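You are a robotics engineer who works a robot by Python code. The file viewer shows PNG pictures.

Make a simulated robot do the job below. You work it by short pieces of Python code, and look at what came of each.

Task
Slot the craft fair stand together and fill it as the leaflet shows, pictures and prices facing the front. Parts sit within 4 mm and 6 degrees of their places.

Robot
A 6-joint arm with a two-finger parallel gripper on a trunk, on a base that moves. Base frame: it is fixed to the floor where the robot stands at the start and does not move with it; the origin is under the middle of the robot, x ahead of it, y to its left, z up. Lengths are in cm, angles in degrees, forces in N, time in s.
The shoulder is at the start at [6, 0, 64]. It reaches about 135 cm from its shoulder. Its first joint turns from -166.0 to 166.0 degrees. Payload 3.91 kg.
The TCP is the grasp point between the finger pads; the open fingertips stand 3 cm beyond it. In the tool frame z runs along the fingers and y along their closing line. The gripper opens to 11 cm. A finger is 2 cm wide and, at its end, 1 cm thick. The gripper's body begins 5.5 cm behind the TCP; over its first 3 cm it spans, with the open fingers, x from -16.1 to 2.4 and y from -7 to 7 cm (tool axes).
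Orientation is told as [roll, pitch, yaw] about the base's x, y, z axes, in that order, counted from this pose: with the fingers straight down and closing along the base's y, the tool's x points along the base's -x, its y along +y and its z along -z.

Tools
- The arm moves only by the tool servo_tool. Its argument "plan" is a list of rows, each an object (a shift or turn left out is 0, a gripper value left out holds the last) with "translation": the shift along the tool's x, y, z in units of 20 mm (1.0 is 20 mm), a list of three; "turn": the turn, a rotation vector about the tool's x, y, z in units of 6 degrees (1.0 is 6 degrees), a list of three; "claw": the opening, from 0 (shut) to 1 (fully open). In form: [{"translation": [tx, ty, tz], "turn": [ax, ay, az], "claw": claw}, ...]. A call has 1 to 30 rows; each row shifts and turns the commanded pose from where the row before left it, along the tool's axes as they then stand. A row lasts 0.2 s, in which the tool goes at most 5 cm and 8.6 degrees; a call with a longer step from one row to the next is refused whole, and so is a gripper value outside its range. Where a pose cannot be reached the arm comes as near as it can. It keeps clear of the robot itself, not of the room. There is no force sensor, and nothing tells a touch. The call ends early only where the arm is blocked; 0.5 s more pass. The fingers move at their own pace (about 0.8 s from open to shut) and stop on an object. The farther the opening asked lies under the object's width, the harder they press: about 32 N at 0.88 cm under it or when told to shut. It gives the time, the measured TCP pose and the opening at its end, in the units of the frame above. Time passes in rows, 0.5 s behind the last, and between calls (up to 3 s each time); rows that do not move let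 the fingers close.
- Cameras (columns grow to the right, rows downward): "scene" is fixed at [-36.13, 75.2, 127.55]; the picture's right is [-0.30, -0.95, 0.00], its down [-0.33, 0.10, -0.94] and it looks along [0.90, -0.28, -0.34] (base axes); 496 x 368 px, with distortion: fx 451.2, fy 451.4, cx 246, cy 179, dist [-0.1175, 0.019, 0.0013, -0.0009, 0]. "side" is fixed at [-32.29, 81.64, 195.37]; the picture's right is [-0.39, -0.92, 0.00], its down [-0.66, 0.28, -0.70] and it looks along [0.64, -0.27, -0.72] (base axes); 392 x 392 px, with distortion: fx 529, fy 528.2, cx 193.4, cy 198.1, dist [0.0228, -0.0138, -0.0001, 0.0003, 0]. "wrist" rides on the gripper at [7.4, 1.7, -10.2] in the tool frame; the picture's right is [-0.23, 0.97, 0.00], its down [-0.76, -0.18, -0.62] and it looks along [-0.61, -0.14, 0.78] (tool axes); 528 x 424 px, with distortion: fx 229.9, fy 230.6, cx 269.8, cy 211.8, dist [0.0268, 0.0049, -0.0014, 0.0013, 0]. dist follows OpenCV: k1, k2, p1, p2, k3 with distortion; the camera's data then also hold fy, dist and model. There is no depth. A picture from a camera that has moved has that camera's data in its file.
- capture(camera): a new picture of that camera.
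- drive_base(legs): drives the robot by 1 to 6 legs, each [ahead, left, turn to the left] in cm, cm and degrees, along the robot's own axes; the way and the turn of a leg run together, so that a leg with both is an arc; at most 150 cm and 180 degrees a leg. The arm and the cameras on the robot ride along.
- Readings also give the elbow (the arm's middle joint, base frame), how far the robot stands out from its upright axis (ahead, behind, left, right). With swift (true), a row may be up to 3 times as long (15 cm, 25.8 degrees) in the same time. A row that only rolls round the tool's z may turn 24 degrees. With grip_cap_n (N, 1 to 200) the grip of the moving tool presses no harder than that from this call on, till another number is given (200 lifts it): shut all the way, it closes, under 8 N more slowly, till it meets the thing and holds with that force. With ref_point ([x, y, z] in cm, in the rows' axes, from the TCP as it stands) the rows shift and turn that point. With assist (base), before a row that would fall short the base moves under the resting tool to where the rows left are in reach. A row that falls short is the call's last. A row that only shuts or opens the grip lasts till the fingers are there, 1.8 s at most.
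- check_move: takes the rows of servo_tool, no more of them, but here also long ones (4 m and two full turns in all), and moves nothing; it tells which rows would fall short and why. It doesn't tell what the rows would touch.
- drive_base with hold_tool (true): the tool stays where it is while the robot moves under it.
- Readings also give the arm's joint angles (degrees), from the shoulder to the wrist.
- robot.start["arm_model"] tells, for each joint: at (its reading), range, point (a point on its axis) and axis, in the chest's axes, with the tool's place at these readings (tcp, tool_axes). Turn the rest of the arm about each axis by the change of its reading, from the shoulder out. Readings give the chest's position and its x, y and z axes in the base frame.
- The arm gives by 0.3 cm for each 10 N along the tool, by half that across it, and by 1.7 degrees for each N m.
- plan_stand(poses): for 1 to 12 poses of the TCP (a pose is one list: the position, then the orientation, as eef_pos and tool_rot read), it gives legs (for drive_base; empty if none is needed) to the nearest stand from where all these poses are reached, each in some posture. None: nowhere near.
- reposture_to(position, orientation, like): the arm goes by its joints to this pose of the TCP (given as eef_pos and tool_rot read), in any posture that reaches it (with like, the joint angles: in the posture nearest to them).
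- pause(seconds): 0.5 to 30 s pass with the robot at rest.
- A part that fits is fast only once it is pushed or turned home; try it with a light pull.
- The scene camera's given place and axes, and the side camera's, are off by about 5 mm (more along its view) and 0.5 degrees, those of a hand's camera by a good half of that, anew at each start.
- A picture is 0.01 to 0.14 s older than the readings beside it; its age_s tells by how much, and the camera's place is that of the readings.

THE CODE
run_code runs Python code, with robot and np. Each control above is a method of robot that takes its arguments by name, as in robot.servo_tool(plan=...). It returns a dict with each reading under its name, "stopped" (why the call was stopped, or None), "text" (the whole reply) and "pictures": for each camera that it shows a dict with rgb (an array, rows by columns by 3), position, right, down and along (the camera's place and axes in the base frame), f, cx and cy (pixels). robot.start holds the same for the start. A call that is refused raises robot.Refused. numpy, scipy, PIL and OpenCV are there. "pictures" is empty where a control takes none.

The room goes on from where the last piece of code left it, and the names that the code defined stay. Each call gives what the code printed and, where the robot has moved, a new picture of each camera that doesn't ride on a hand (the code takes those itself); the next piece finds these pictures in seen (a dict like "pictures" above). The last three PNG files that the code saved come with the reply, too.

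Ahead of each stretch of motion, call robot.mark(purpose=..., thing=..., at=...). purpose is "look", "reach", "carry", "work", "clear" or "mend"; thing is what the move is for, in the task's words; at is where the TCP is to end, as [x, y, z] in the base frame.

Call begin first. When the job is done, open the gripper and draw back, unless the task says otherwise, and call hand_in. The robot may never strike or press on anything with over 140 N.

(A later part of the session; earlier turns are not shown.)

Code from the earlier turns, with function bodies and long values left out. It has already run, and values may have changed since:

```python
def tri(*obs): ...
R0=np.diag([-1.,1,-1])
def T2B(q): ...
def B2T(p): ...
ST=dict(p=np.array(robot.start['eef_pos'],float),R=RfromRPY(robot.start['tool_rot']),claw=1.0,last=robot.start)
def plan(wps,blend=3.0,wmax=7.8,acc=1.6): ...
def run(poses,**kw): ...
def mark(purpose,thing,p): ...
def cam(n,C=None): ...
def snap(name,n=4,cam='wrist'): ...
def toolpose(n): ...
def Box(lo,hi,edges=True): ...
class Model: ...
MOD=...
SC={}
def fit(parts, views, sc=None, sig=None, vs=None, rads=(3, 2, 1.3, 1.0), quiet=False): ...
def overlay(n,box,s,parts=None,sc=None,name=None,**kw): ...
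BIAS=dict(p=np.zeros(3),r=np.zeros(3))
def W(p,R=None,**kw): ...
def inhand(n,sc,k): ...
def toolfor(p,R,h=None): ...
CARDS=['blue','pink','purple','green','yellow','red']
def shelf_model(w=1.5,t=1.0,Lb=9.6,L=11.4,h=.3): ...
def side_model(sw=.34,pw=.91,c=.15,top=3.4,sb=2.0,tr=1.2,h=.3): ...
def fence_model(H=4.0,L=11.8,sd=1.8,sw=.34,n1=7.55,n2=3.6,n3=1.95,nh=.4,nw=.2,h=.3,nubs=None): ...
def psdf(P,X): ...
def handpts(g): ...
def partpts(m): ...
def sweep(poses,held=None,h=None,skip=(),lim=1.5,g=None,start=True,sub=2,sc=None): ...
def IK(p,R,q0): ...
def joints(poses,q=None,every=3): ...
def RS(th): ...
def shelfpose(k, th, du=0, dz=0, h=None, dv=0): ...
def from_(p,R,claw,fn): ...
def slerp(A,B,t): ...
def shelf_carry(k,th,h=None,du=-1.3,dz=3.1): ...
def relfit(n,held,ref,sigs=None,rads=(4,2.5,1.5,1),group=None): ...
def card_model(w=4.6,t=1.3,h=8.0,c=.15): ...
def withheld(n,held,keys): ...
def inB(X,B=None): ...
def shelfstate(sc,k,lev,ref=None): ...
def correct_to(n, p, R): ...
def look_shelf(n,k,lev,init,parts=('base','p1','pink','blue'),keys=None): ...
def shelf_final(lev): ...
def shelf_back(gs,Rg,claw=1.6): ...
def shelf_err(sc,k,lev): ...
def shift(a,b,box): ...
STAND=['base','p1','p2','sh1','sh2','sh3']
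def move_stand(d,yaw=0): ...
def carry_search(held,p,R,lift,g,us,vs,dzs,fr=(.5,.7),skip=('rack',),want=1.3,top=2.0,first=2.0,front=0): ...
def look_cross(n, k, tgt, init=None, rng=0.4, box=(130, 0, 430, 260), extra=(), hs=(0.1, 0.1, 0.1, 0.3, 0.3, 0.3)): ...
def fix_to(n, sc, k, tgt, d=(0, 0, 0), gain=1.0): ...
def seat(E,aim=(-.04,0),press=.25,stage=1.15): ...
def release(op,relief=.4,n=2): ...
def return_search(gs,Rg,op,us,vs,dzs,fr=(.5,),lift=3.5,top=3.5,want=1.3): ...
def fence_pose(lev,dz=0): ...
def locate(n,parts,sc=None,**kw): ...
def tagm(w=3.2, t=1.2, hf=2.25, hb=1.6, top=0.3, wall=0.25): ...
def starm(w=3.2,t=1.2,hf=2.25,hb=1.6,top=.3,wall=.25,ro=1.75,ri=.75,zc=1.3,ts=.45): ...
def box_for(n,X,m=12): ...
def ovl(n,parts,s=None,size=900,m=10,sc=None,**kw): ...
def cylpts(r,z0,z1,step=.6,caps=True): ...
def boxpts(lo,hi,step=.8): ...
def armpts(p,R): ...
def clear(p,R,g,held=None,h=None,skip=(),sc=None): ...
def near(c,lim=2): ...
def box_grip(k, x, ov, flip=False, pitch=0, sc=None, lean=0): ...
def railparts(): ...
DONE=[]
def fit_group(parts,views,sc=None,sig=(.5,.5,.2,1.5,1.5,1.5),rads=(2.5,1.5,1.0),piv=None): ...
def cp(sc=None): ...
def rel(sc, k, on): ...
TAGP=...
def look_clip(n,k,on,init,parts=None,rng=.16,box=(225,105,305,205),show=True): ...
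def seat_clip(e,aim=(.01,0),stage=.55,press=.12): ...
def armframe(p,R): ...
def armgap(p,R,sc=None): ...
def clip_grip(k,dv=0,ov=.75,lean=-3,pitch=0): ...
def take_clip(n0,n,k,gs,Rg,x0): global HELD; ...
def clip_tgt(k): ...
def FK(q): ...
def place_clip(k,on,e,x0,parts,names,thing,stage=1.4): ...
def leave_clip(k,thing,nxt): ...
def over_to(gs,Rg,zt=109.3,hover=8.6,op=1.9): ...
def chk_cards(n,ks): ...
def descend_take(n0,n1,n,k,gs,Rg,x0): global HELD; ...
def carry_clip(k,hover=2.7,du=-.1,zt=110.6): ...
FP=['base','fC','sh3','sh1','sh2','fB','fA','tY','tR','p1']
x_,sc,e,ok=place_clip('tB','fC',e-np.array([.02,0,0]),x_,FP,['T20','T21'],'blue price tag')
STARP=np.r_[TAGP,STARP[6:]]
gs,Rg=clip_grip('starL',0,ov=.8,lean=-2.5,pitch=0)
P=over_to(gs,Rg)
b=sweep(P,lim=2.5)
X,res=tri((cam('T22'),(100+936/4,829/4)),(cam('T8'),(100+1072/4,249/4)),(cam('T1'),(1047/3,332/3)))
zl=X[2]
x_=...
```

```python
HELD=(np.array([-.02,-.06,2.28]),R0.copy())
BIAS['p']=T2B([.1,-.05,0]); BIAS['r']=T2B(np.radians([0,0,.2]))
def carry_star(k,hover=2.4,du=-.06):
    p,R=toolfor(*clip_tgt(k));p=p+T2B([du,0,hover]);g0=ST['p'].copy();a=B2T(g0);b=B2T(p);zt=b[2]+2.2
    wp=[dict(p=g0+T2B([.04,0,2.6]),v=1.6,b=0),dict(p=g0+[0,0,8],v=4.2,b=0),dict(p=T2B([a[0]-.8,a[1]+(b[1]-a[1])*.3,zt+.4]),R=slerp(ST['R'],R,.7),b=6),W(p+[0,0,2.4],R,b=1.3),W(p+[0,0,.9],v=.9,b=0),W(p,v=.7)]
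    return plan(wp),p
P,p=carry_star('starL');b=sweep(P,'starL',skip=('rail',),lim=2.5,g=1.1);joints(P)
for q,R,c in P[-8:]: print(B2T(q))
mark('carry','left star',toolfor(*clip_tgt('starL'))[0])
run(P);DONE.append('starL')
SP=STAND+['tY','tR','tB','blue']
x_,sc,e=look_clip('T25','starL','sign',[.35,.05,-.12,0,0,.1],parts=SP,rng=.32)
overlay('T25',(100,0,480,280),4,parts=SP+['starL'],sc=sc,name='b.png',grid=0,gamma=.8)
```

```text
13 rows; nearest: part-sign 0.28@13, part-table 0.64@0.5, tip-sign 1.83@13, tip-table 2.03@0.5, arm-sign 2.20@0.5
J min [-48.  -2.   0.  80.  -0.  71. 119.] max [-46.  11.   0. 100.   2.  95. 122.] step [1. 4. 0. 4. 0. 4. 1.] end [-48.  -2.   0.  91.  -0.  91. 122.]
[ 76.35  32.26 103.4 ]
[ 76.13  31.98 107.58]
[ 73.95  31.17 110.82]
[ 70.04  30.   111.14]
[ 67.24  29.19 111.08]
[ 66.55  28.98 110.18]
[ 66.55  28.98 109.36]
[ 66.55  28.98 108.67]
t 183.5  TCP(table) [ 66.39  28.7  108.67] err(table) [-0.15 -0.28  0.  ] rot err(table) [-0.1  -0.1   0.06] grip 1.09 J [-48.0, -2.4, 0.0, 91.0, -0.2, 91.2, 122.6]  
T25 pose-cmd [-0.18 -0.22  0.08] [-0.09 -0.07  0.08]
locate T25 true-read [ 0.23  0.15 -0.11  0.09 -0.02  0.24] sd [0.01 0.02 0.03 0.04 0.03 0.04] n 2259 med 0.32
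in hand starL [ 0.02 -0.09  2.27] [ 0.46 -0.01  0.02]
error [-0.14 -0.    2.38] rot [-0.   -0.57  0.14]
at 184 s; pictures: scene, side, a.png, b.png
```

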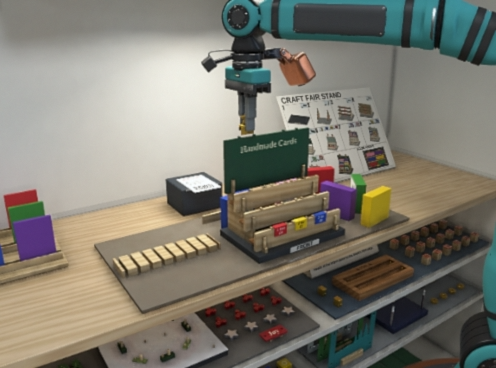

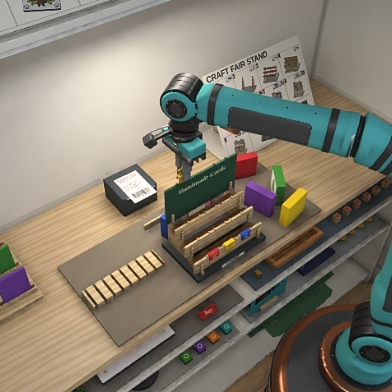

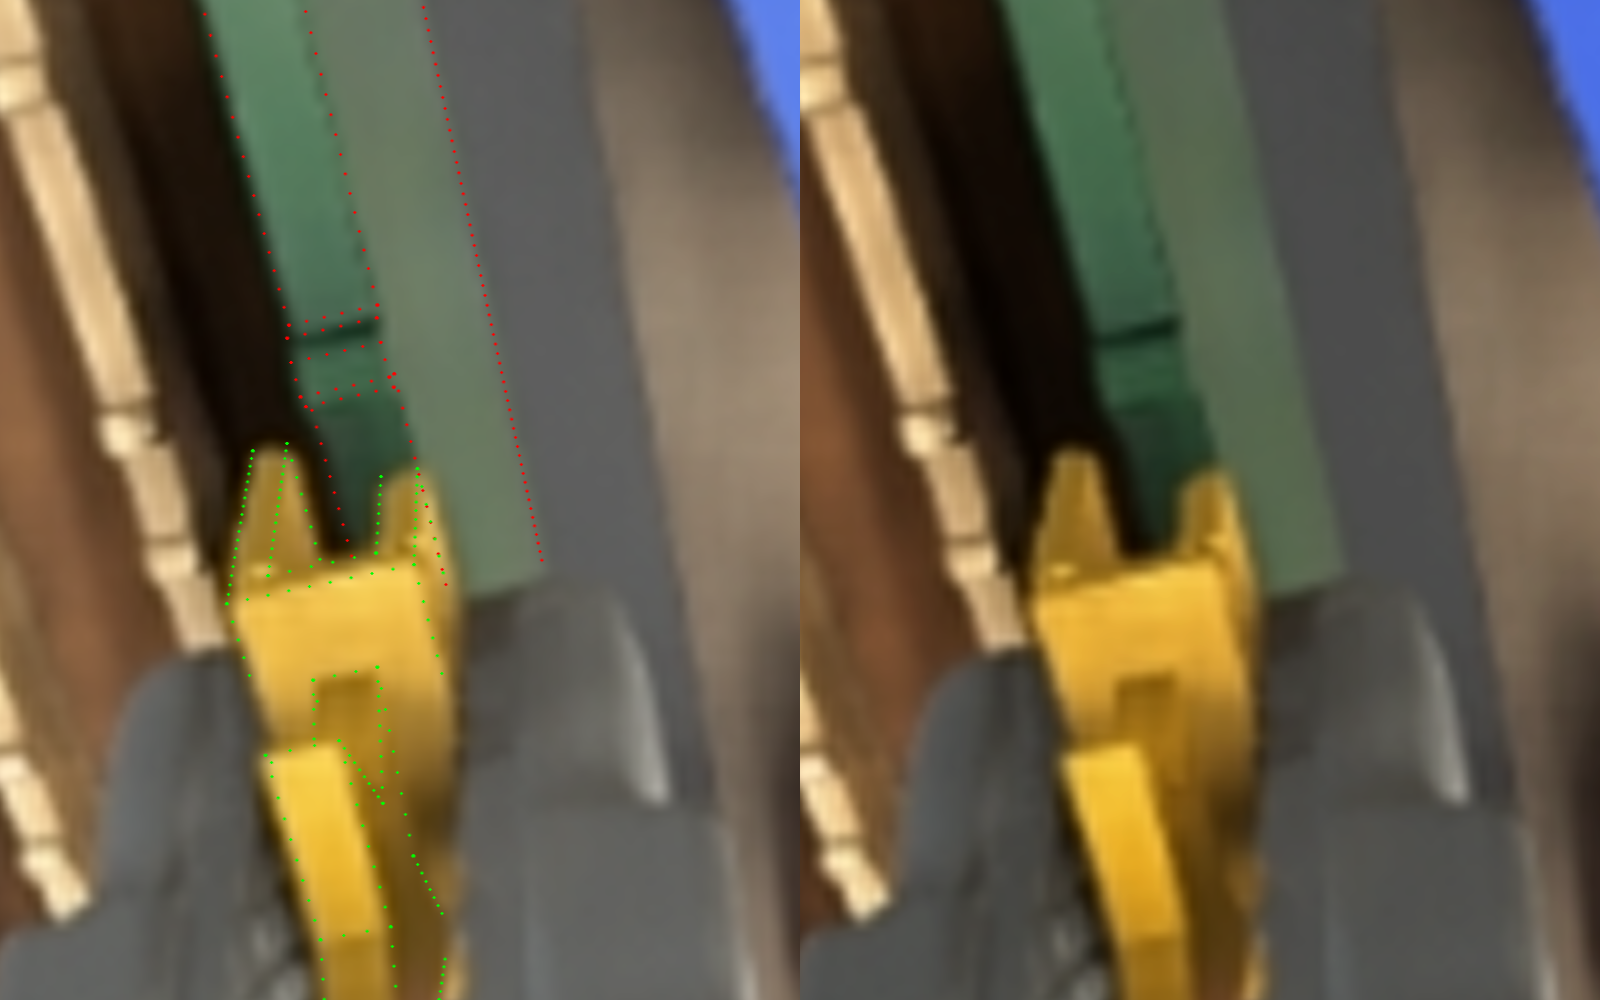

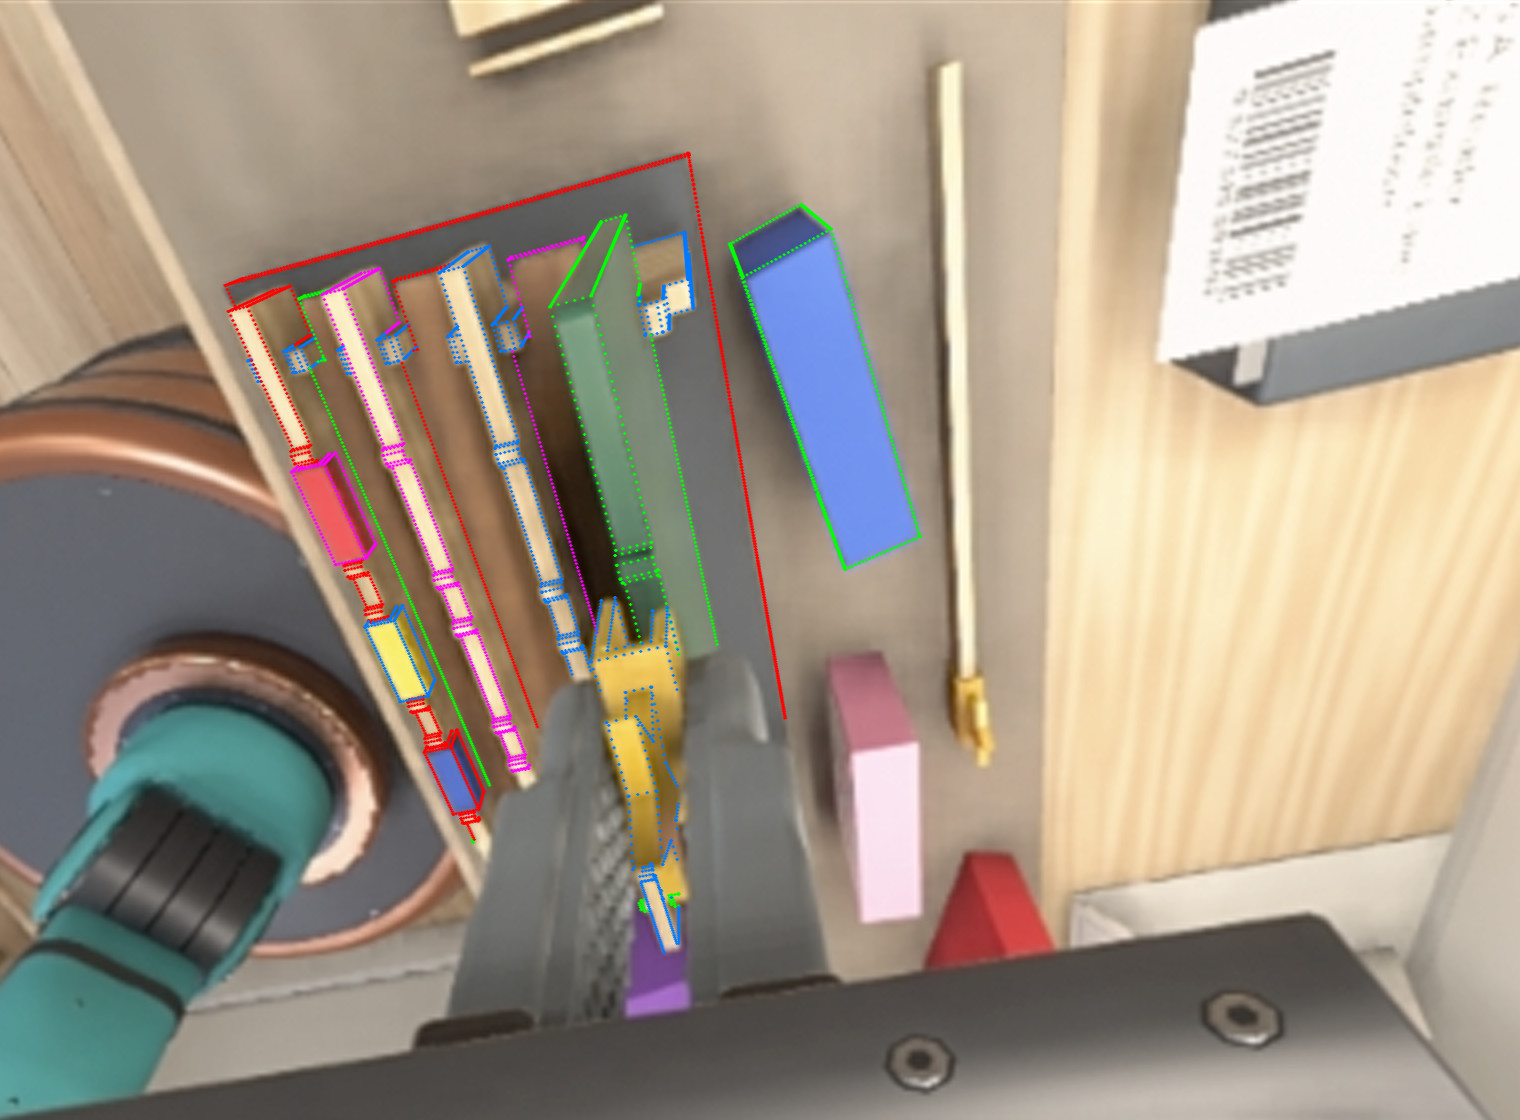

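```python
MOD['starfull']=MOD['star'];m=starm(*STARP);m.P[1].E=[];MOD['star']=Model(m.P,minlen=.4)
SC['sign'][1]=SC['sign'][1]+T2B([0,-.06,0])
sc=withheld('T25','starL',[q for q in SC if q!='starL']);fit(['starL'],['T25'],sc=sc,sig={'starL':[.05,.03,.04,.3,.3,.2]},rads=(1.5,1,1),quiet=True);h=inhand('T25',sc,'starL');HELD=(h[0],R0.copy())
fit(['sign'],['T25'],sc=sc,sig={'sign':[.05,.05,.02,.3,.1,.1]},rads=(1.2,1));e=rel(sc,'starL','sign')[0];print(e)
x_,sc,e,ok=place_clip('starL','sign',e,x_,SP,['T26','T27'],'left star');print(ok)
```

```text
in hand starL [ 0.03 -0.07  2.29] [ 0.07 -0.01  0.03]
sign [66.64 22.85 91.69] [ -0.01   0.01 -90.06] d [-0.   -0.    0.   -0.01  0.01 -0.  ] sd [0.03 0.03 0.02 0.14 0.09 0.09] {'T25': (226, 0.27)}
[-0.11  0.08  2.36]
t 184.6  TCP(table) [ 66.49  28.74 107.7 ] err(table) [-0.15 -0.16 -0.01] rot err(table) [-0.1  -0.2   0.06] grip 1.09 J [-47.9, -2.4, 0.0, 92.0, -0.2, 90.2, 122.5]  
T26 pose-cmd [-0.22 -0.11  0.01] [-0.11 -0.17  0.08]
locate T26 true-read [ 0.26  0.03 -0.04  0.07  0.05  0.19] sd [0.01 0.01 0.03 0.04 0.03 0.04] n 2216 med 0.32
in hand starL [ 0.04 -0.08  2.29] [0.02 0.   0.02]
error [-0.05  0.02  1.39] rot [-0.06 -0.17  0.09]
t 185.6  TCP(table) [ 66.48  28.8  106.79] err(table) [-0.22 -0.08 -0.07] rot err(table) [-0.1  -0.1   0.06] grip 1.09 J [-47.9, -2.5, 0.0, 93.1, -0.2, 89.2, 122.4]  
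asked 0.84 got 0.91
t 186.4  TCP(table) [ 66.32  28.66 106.2 ] err(table) [-0.38 -0.22  0.07] rot err(table) [-0.   -0.2   0.06] grip 1.09 J [-47.9, -2.6, 0.0, 93.9, -0.1, 88.5, 122.4]  
total 1.50 of 1.39
T27 pose-cmd [-0.33 -0.17  0.08] [-0.01 -0.19  0.02]
locate T27 true-read [ 0.31  0.12 -0.13 -0.03  0.2   0.26] sd [0.01 0.01 0.02 0.03 0.03 0.04] n 2220 med 0.33
in hand starL [ 0.03 -0.08  2.29] [-0.01  0.03  0.01]
error [-0.05  0.   -0.2 ] rot [-0.02  0.05  0.1 ]
True
at 186 s; pictures: scene, side, a.png
```

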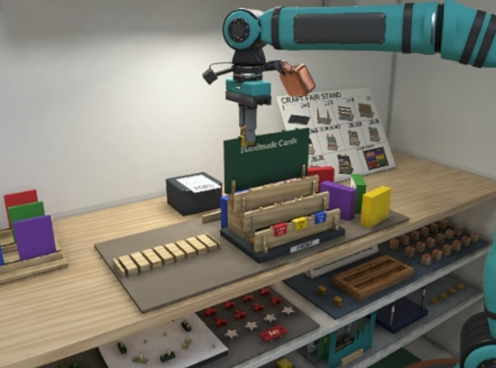

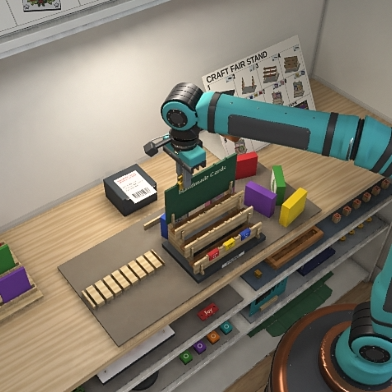

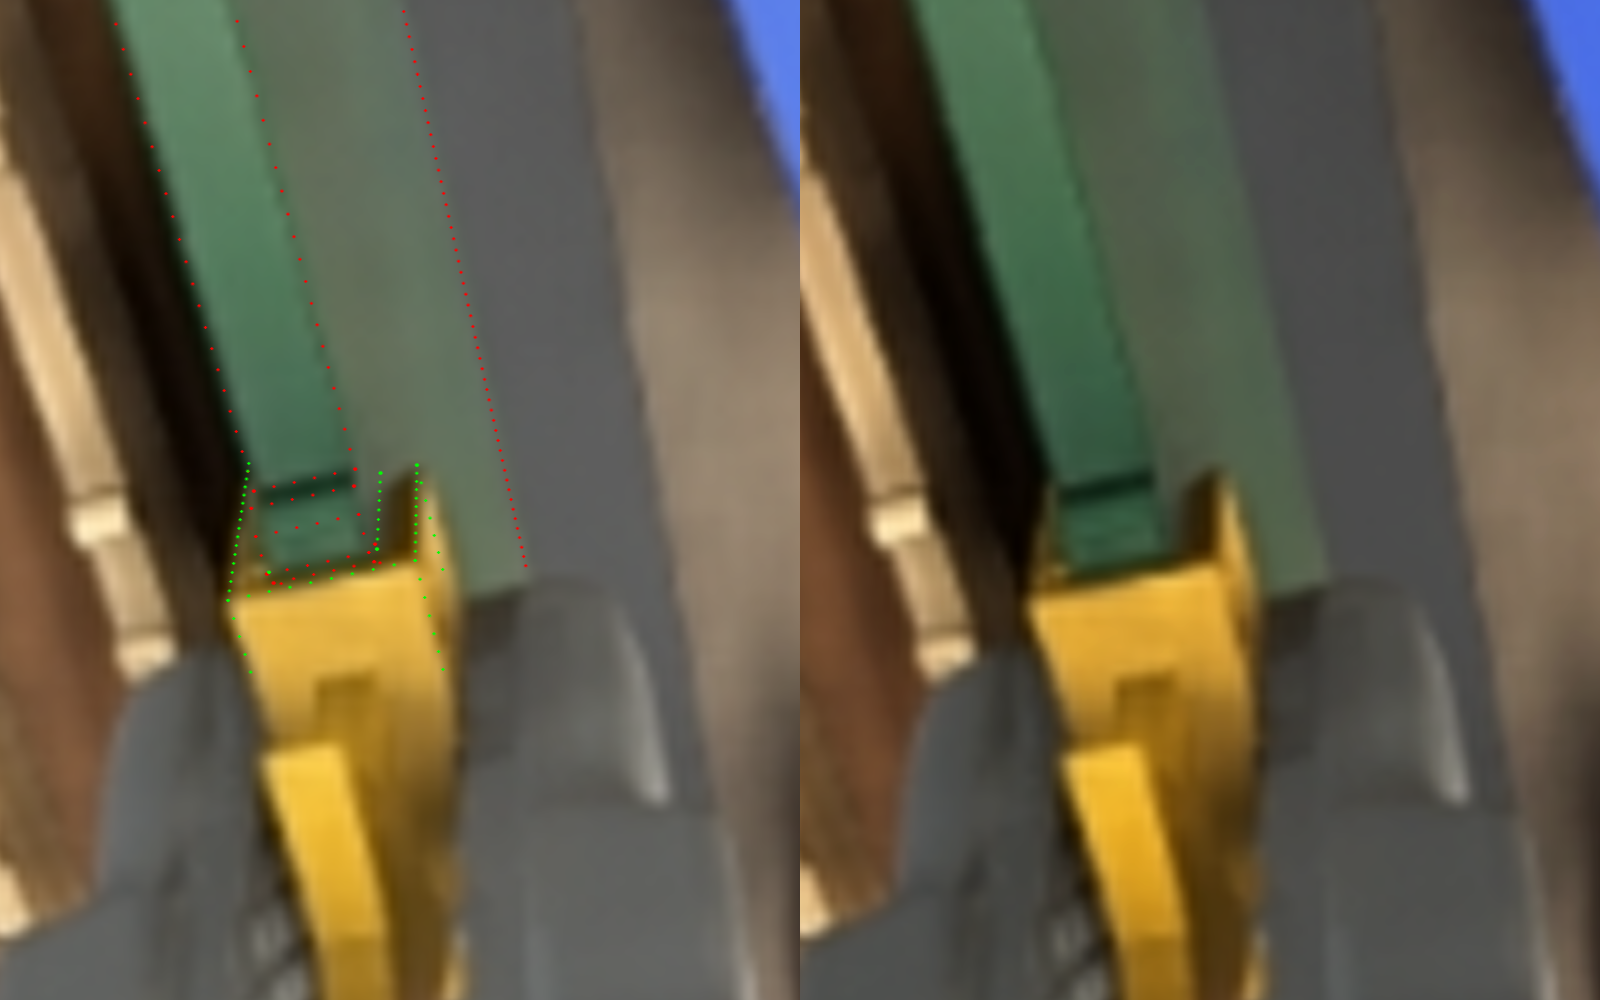

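```python
leave_clip('starL','left star',None)
BIAS['p']=T2B([.12,.1,.15]); BIAS['r']=T2B(np.radians([.05,-.1,.1]))
gs,Rg=clip_grip('starR',0,ov=.85,lean=-2,pitch=0);print('armgap',armgap(gs,Rg))
p0=ST['p'].copy();a=B2T(p0);b=B2T(gs)
wp=[dict(p=p0+[0,0,2],v=2.2,b=0),dict(p=p0+[0,0,5.8],v=3,b=2),W(T2B([b[0]+.3,b[1]+1,109]),Rg,b=8,claw=1.9/11),W(gs+T2B([.1,0,8.6]))]
P=plan(wp);b=sweep(P,lim=2.5);joints(P)
for q,R,c in P: print(B2T(q))
if min([9]+[v[0] for k,v in b.items() if k[1]=='sign' and v[1]>1.5])>1.3:
    mark('reach','right star',gs);run(P)
    snap('T28');x_=locate('T28',railparts()+['blue','pink','red'],init=[.33,.25,.15,0,0,0],rng=.32)
    print('TCP true',B2T(toolpose('T28')[0]),'want',B2T(gs))
    overlay('T28',(100,0,480,280),4,parts=railparts()+['blue','pink','red','base'],name='a.png',grid=0,gamma=.8)
```

```text
t 187.0  TCP(table) [ 66.49  28.78 106.38] err(table) [-0.21 -0.1   0.  ] rot err(table) [-0.   -0.1   0.06] grip 1.89 J [-47.9, -2.5, 0.0, 93.5, -0.1, 88.8, 122.4]  
armgap 1.8755569927293878
11 rows; nearest: tip-starL 0.40@0.5, fing-starL 0.59@0.5, tip-sign 0.77@0.5
J min [-48.  -2.   0.  87.  -0.  78. 104.] max [-30.   2.   0. 102.   0.  95. 122.] step [4. 1. 0. 4. 0. 4. 4.] end [-30.   2.   0. 102.   0.  78. 104.]
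[ 66.7   28.88 107.93]
[ 66.7   28.88 110.53]
[ 68.28  26.63 111.67]
[ 70.62  23.3  110.92]
[ 72.96  19.97 110.17]
[ 75.17  16.77 108.85]
[ 76.64  14.46 105.83]
[ 76.99  13.64 101.82]
[76.94 13.37 97.78]
[76.9  13.18 94.96]
[76.88 13.1  93.7 ]
t 189.8  TCP(table) [76.74 12.98 93.51] err(table) [-0.14 -0.12 -0.19] rot err(table) [ 0.15 -0.    0.1 ] grip 1.89 J [-29.5, 1.9, 0.0, 102.1, 0.5, 77.9, 103.8]  
T28 pose-cmd [-0.13 -0.12 -0.13] [ 0.13 -0.    0.04]
locate T28 true-read [ 0.28  0.2   0.43 -0.07 -0.05 -0.03] sd [0.03 0.03 0.05 0.1  0.12 0.09] n 353 med 0.32
TCP true [77.03 13.18 94.  ] want [76.9  13.2  85.25]
at 190 s; pictures: scene, side, a.png
```

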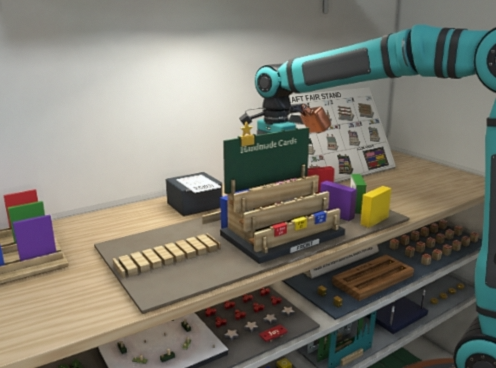

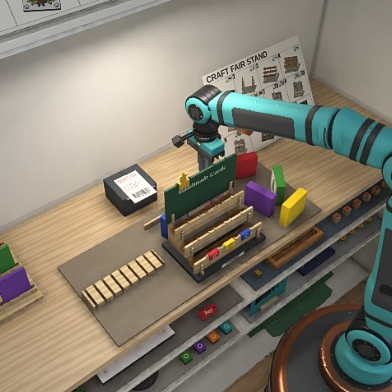

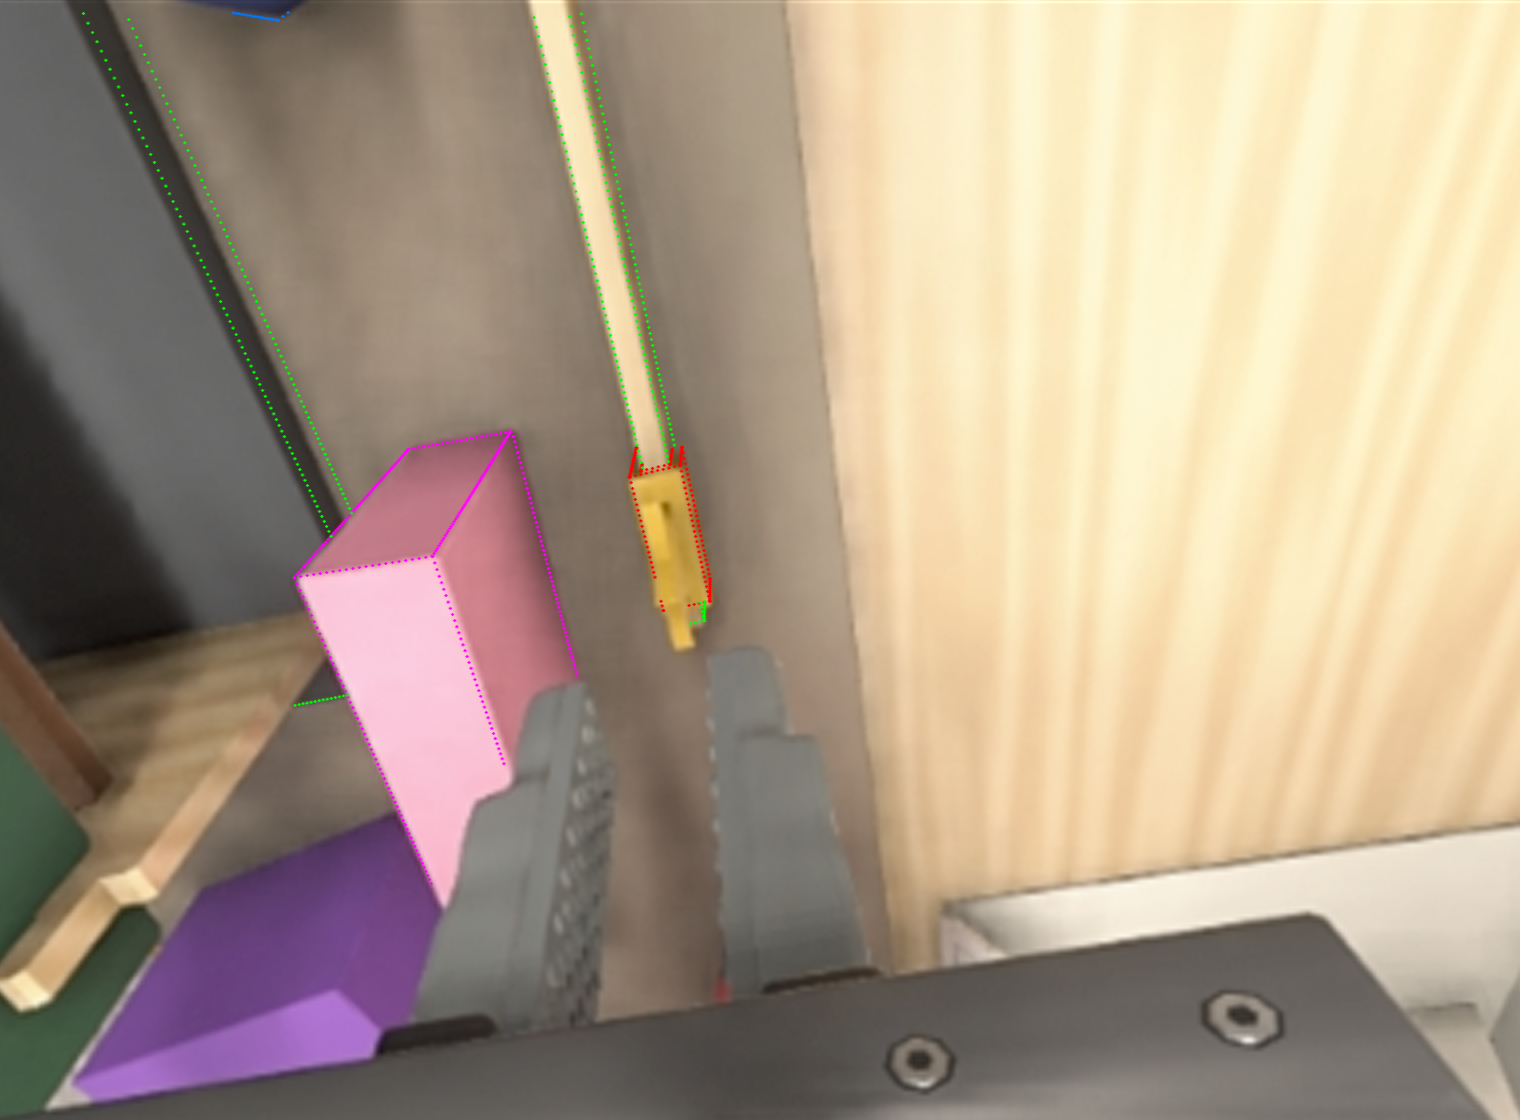

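```python
print(near(clear(gs,Rg,1.9,skip=('starR','rail')),3))
x_=descend_take('T28','T29','T30','starR',gs,Rg,x_)
```

```text
fing-pink 1.26, tip-table 1.46, tip-pink 1.58, arm-sign 1.88, body-pink 2.28, over-red 2.78
t 191.3  TCP(table) [76.61 12.89 85.13] err(table) [-0.19 -0.23 -0.08] rot err(table) [0.06 0.05 0.01] grip 1.89 J [-29.5, 3.8, 0.0, 109.1, 0.6, 69.0, 103.7]  
went 8.38 of 8.49
T29 pose-cmd [-0.22 -0.22 -0.08] [ 0.07  0.05 -0.  ]
locate T29 true-read [0.37 0.34 0.2  0.09 0.03 0.01] sd [0.01 0.01 0.01 0.1  0.11 0.08] n 273 med 0.20
off [-0.   -0.05 -0.08]
t 191.9  TCP(table) [76.6  12.91 85.13] err(table) [-0.2  -0.21 -0.08] rot err(table) [0.06 0.05 0.01] grip 1.06 J [-29.6, 3.8, 0.0, 109.1, 0.5, 69.0, 103.8]  
T30 pose-cmd [-0.22 -0.2  -0.08] [ 0.05  0.04 -0.01]
locate T30 true-read [ 0.37  0.33  0.2   0.04  0.01 -0.01] sd [0.02 0.02 0.02 0.11 0.12 0.11] n 206 med 0.23
starR [76.79 13.18 83.11] [ -2.02  -0.03 -90.03] d [ 0.02 -0.01  0.01  0.08 -0.03  0.  ] sd [0.03 0.02 0.06 0.46 0.67 0.3 ] {'T30': (39, 0.21)}
in hand starR [-0.08 -0.07  2.23] [ 0.08 -0.05  0.  ]
TCP true [76.95 13.25 85.33] armgap 1.9795378682279863
at 192 s; pictures: scene, side, a.png, b.png
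```

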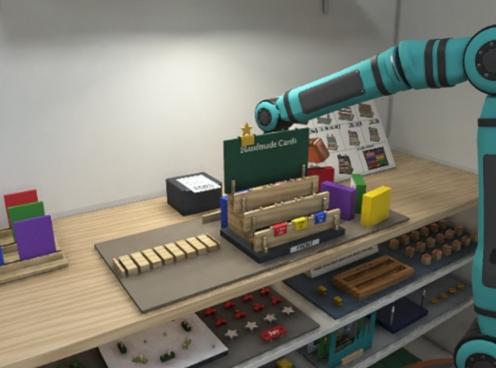

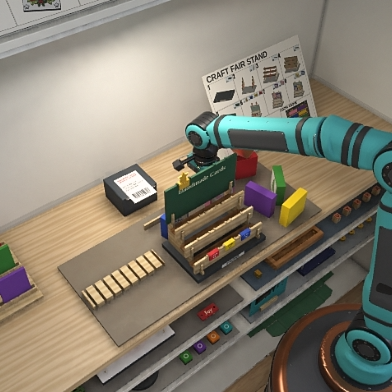

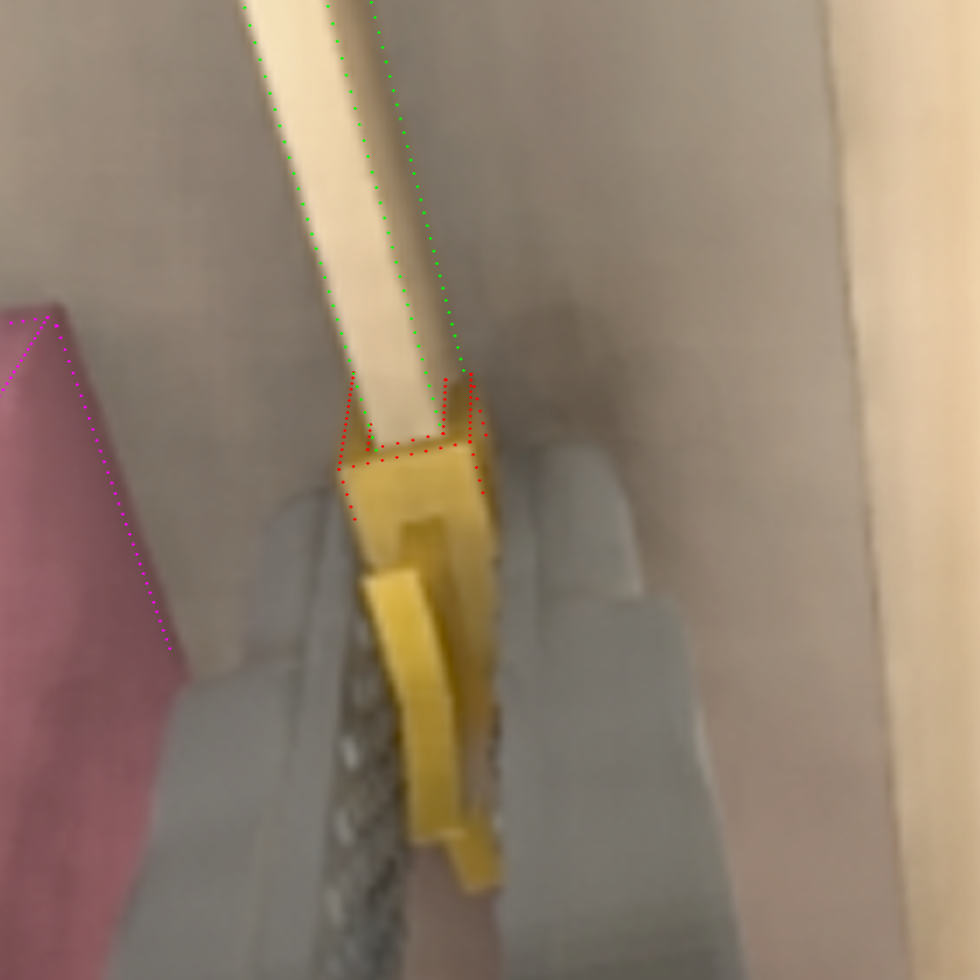

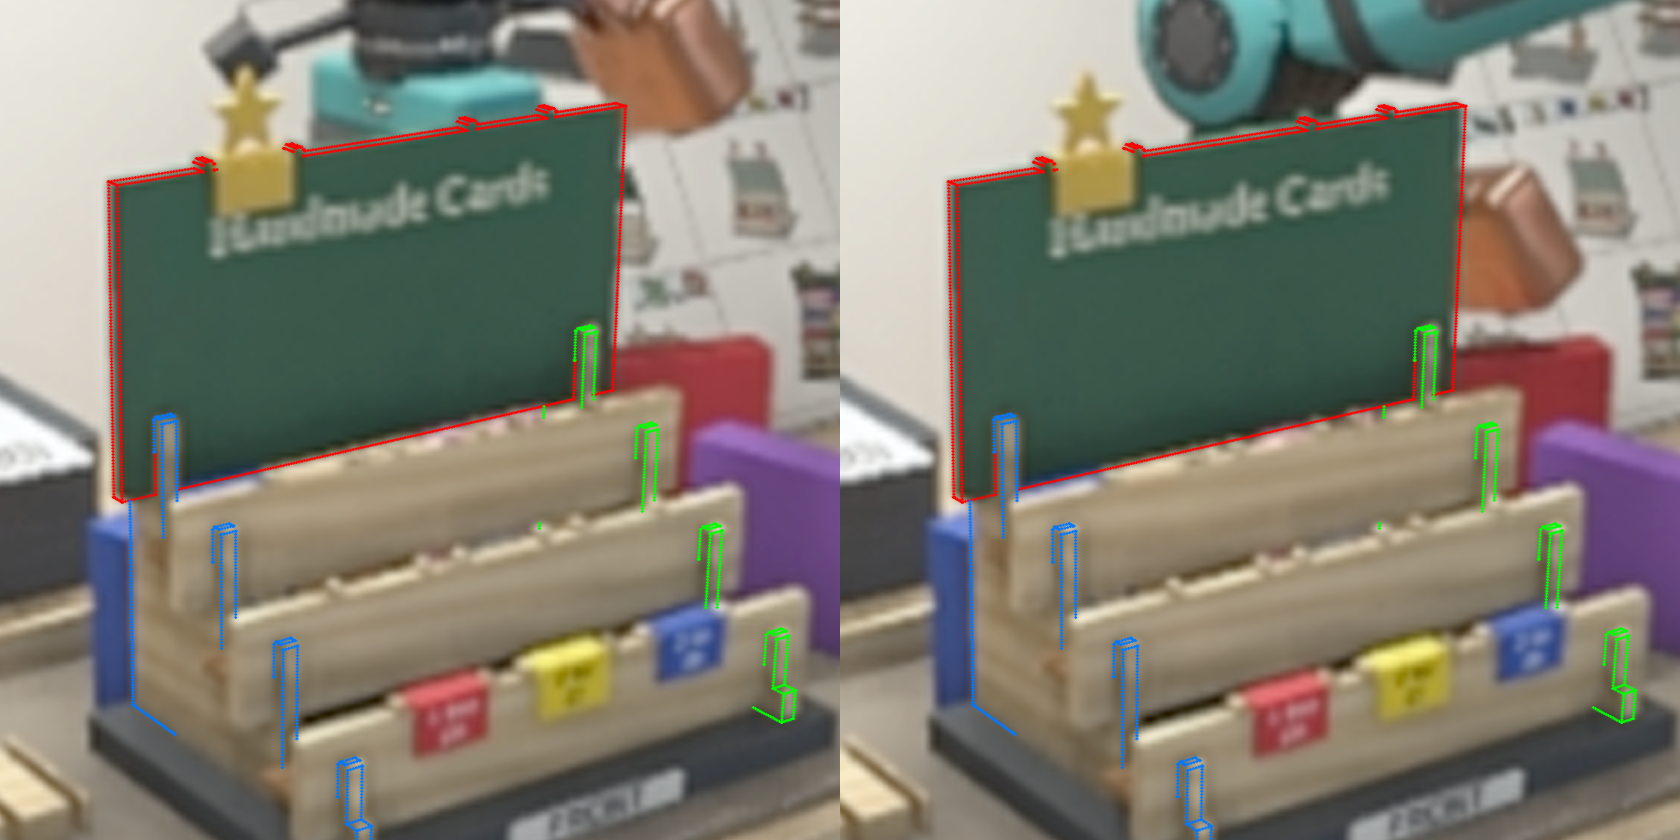

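```python
HELD=(np.array([-.08,-.07,2.2]),R0.copy())
BIAS['p']=T2B([.05,-.08,-.03]); BIAS['r']=T2B(np.radians([0,-.1,.2]))
P,p=carry_star('starR');b=sweep(P,'starR',skip=('rail',),lim=2.5,g=1.1);joints(P)
mark('carry','right star',toolfor(*clip_tgt('starR'))[0])
run(P);DONE.append('starR')
SP=STAND+['tY','tR','tB','starL']
x_,sc,e=look_clip('T31','starR','sign',[.28,.1,-.1,0,0,.2],parts=SP,rng=.32)
overlay('T31',(100,0,480,280),4,parts=SP+['starR']+CARDS,sc=sc,name='b.png',grid=0,gamma=.8)
```

```text
13 rows; nearest: part-sign 0.29@13, part-table 0.78@0.5, fing-pink 1.62@0.5, tip-sign 1.74@13, tip-pink 1.94@0.5, tip-table 2.10@0.5, arm-sign 2.36@0.5
J min [-37.  -7.   0.  87.  -0.  69. 104.] max [-30.   4.   0. 109.   0.  94. 111.] step [2. 3. 0. 4. 0. 4. 2.] end [-37.  -7.   0.  96.  -0.  91. 111.]
t 195.1  TCP(table) [ 66.43  16.96 108.68] err(table) [-0.17 -0.06  0.06] rot err(table) [-0.2   0.1  -0.04] grip 1.06 J [-36.7, -7.3, 0.0, 95.9, -0.1, 91.6, 111.3]  
T31 pose-cmd [-0.14 -0.05  0.09] [-0.19  0.15 -0.01]
locate T31 true-read [ 0.3   0.04 -0.04 -0.08  0.01  0.1 ] sd [0.01 0.02 0.03 0.05 0.03 0.04] n 1615 med 0.31
in hand starR [-0.06 -0.07  2.2 ] [ 0.04 -0.02 -0.01]
error [0.04 0.09 2.48] rot [-0.31  0.24 -0.12]
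at 195 s; pictures: scene, side, a.png, b.png
```

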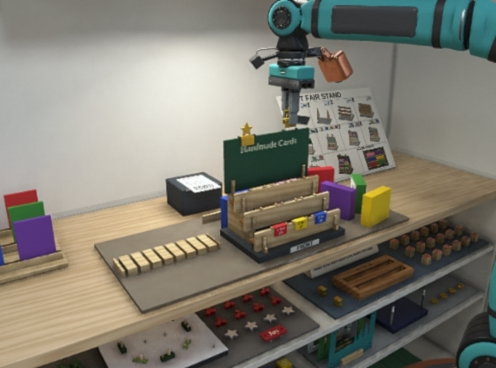

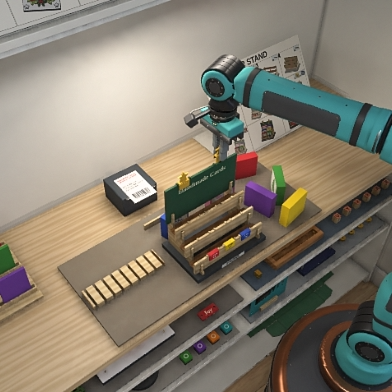

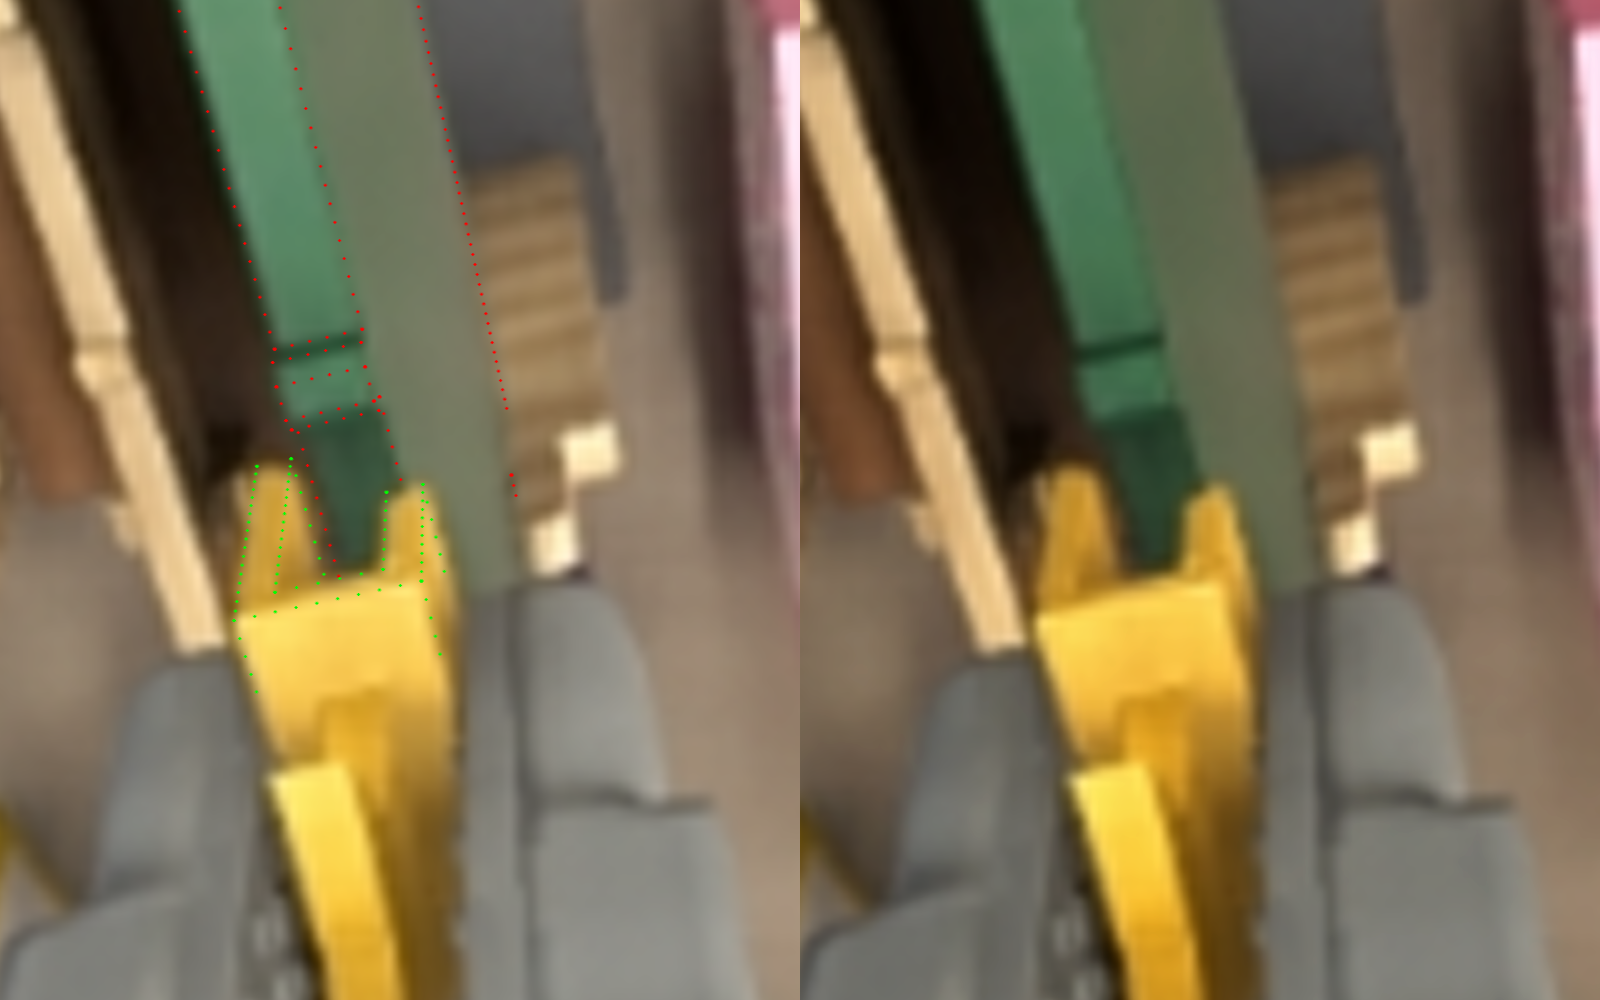

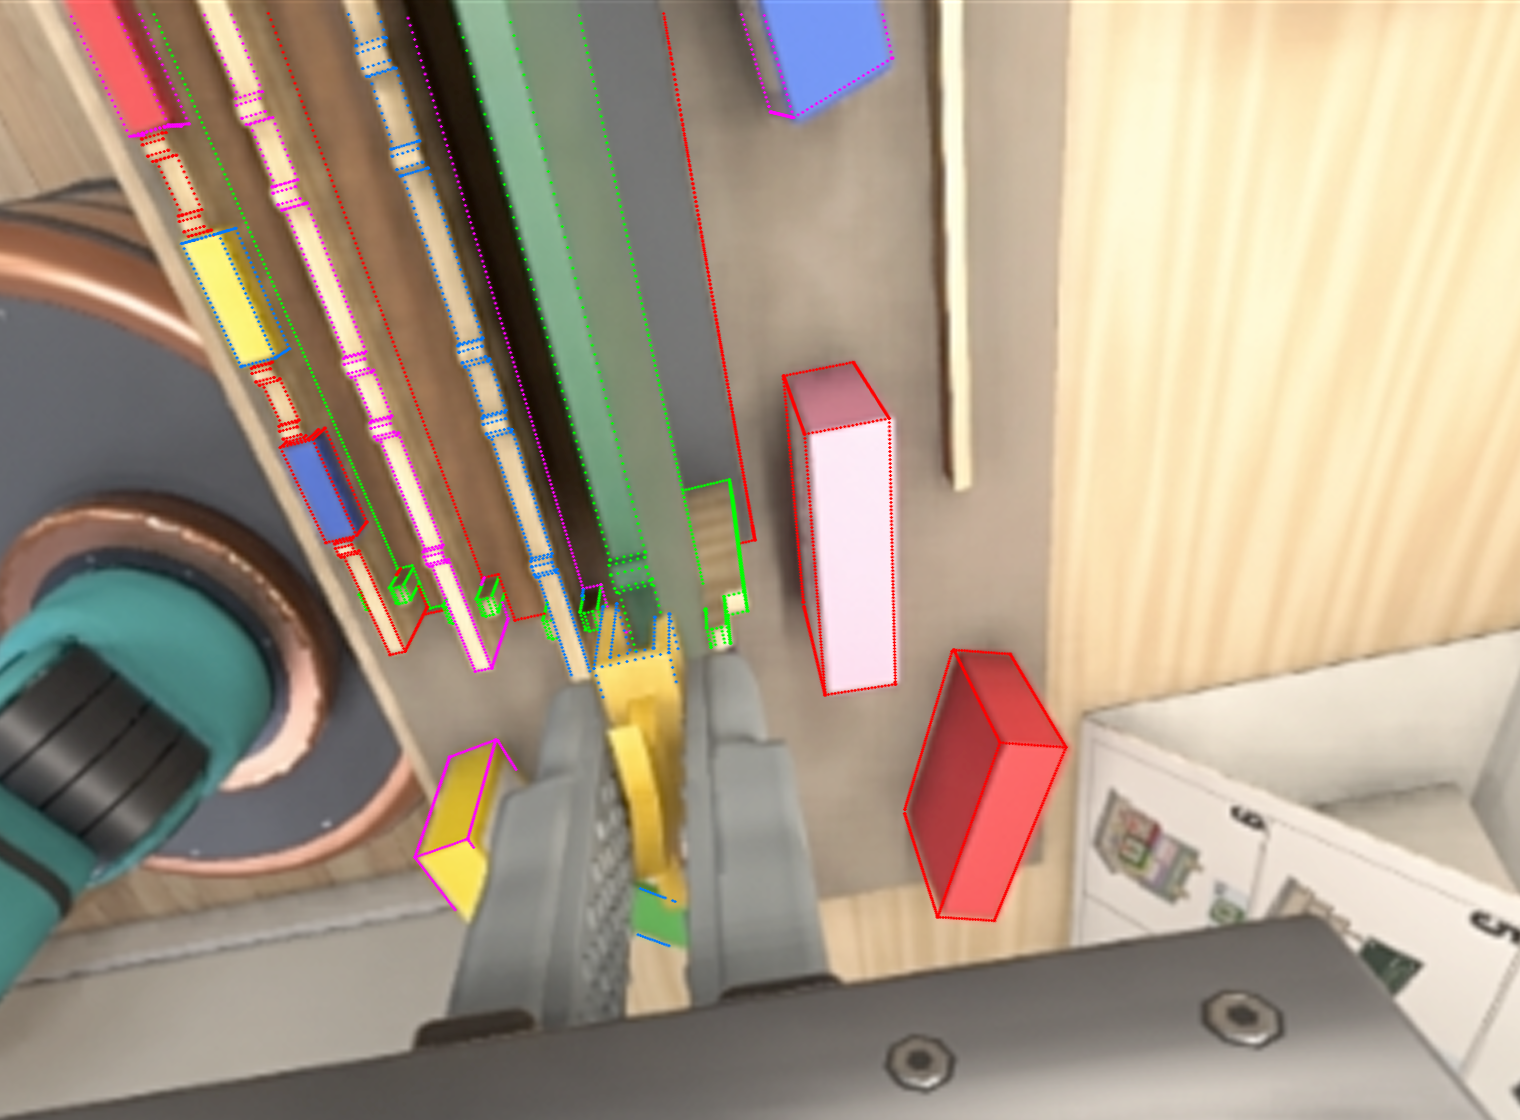

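```python
x_,sc,e,ok=place_clip('starR','sign',e+np.array([.03,0,0]),x_,SP,['T32','T33'],'right star');print(ok)
```

```text
t 196.3  TCP(table) [ 66.45  16.77 107.51] err(table) [-0.06 -0.15 -0.03] rot err(table) [-0.2   0.2  -0.04] grip 1.06 J [-36.6, -7.5, 0.0, 97.3, -0.1, 90.4, 111.2]  
T32 pose-cmd [-0.15 -0.16  0.02] [-0.21  0.23 -0.03]
locate T32 true-read [ 0.28  0.1  -0.07 -0.1  -0.06  0.13] sd [0.01 0.02 0.03 0.05 0.03 0.04] n 1581 med 0.32
in hand starR [-0.07 -0.07  2.2 ] [ 0.03 -0.02 -0.  ]
error [-0.07 -0.07  1.3 ] rot [-0.34  0.26 -0.11]
False
at 196 s; pictures: scene, side, a.png
```

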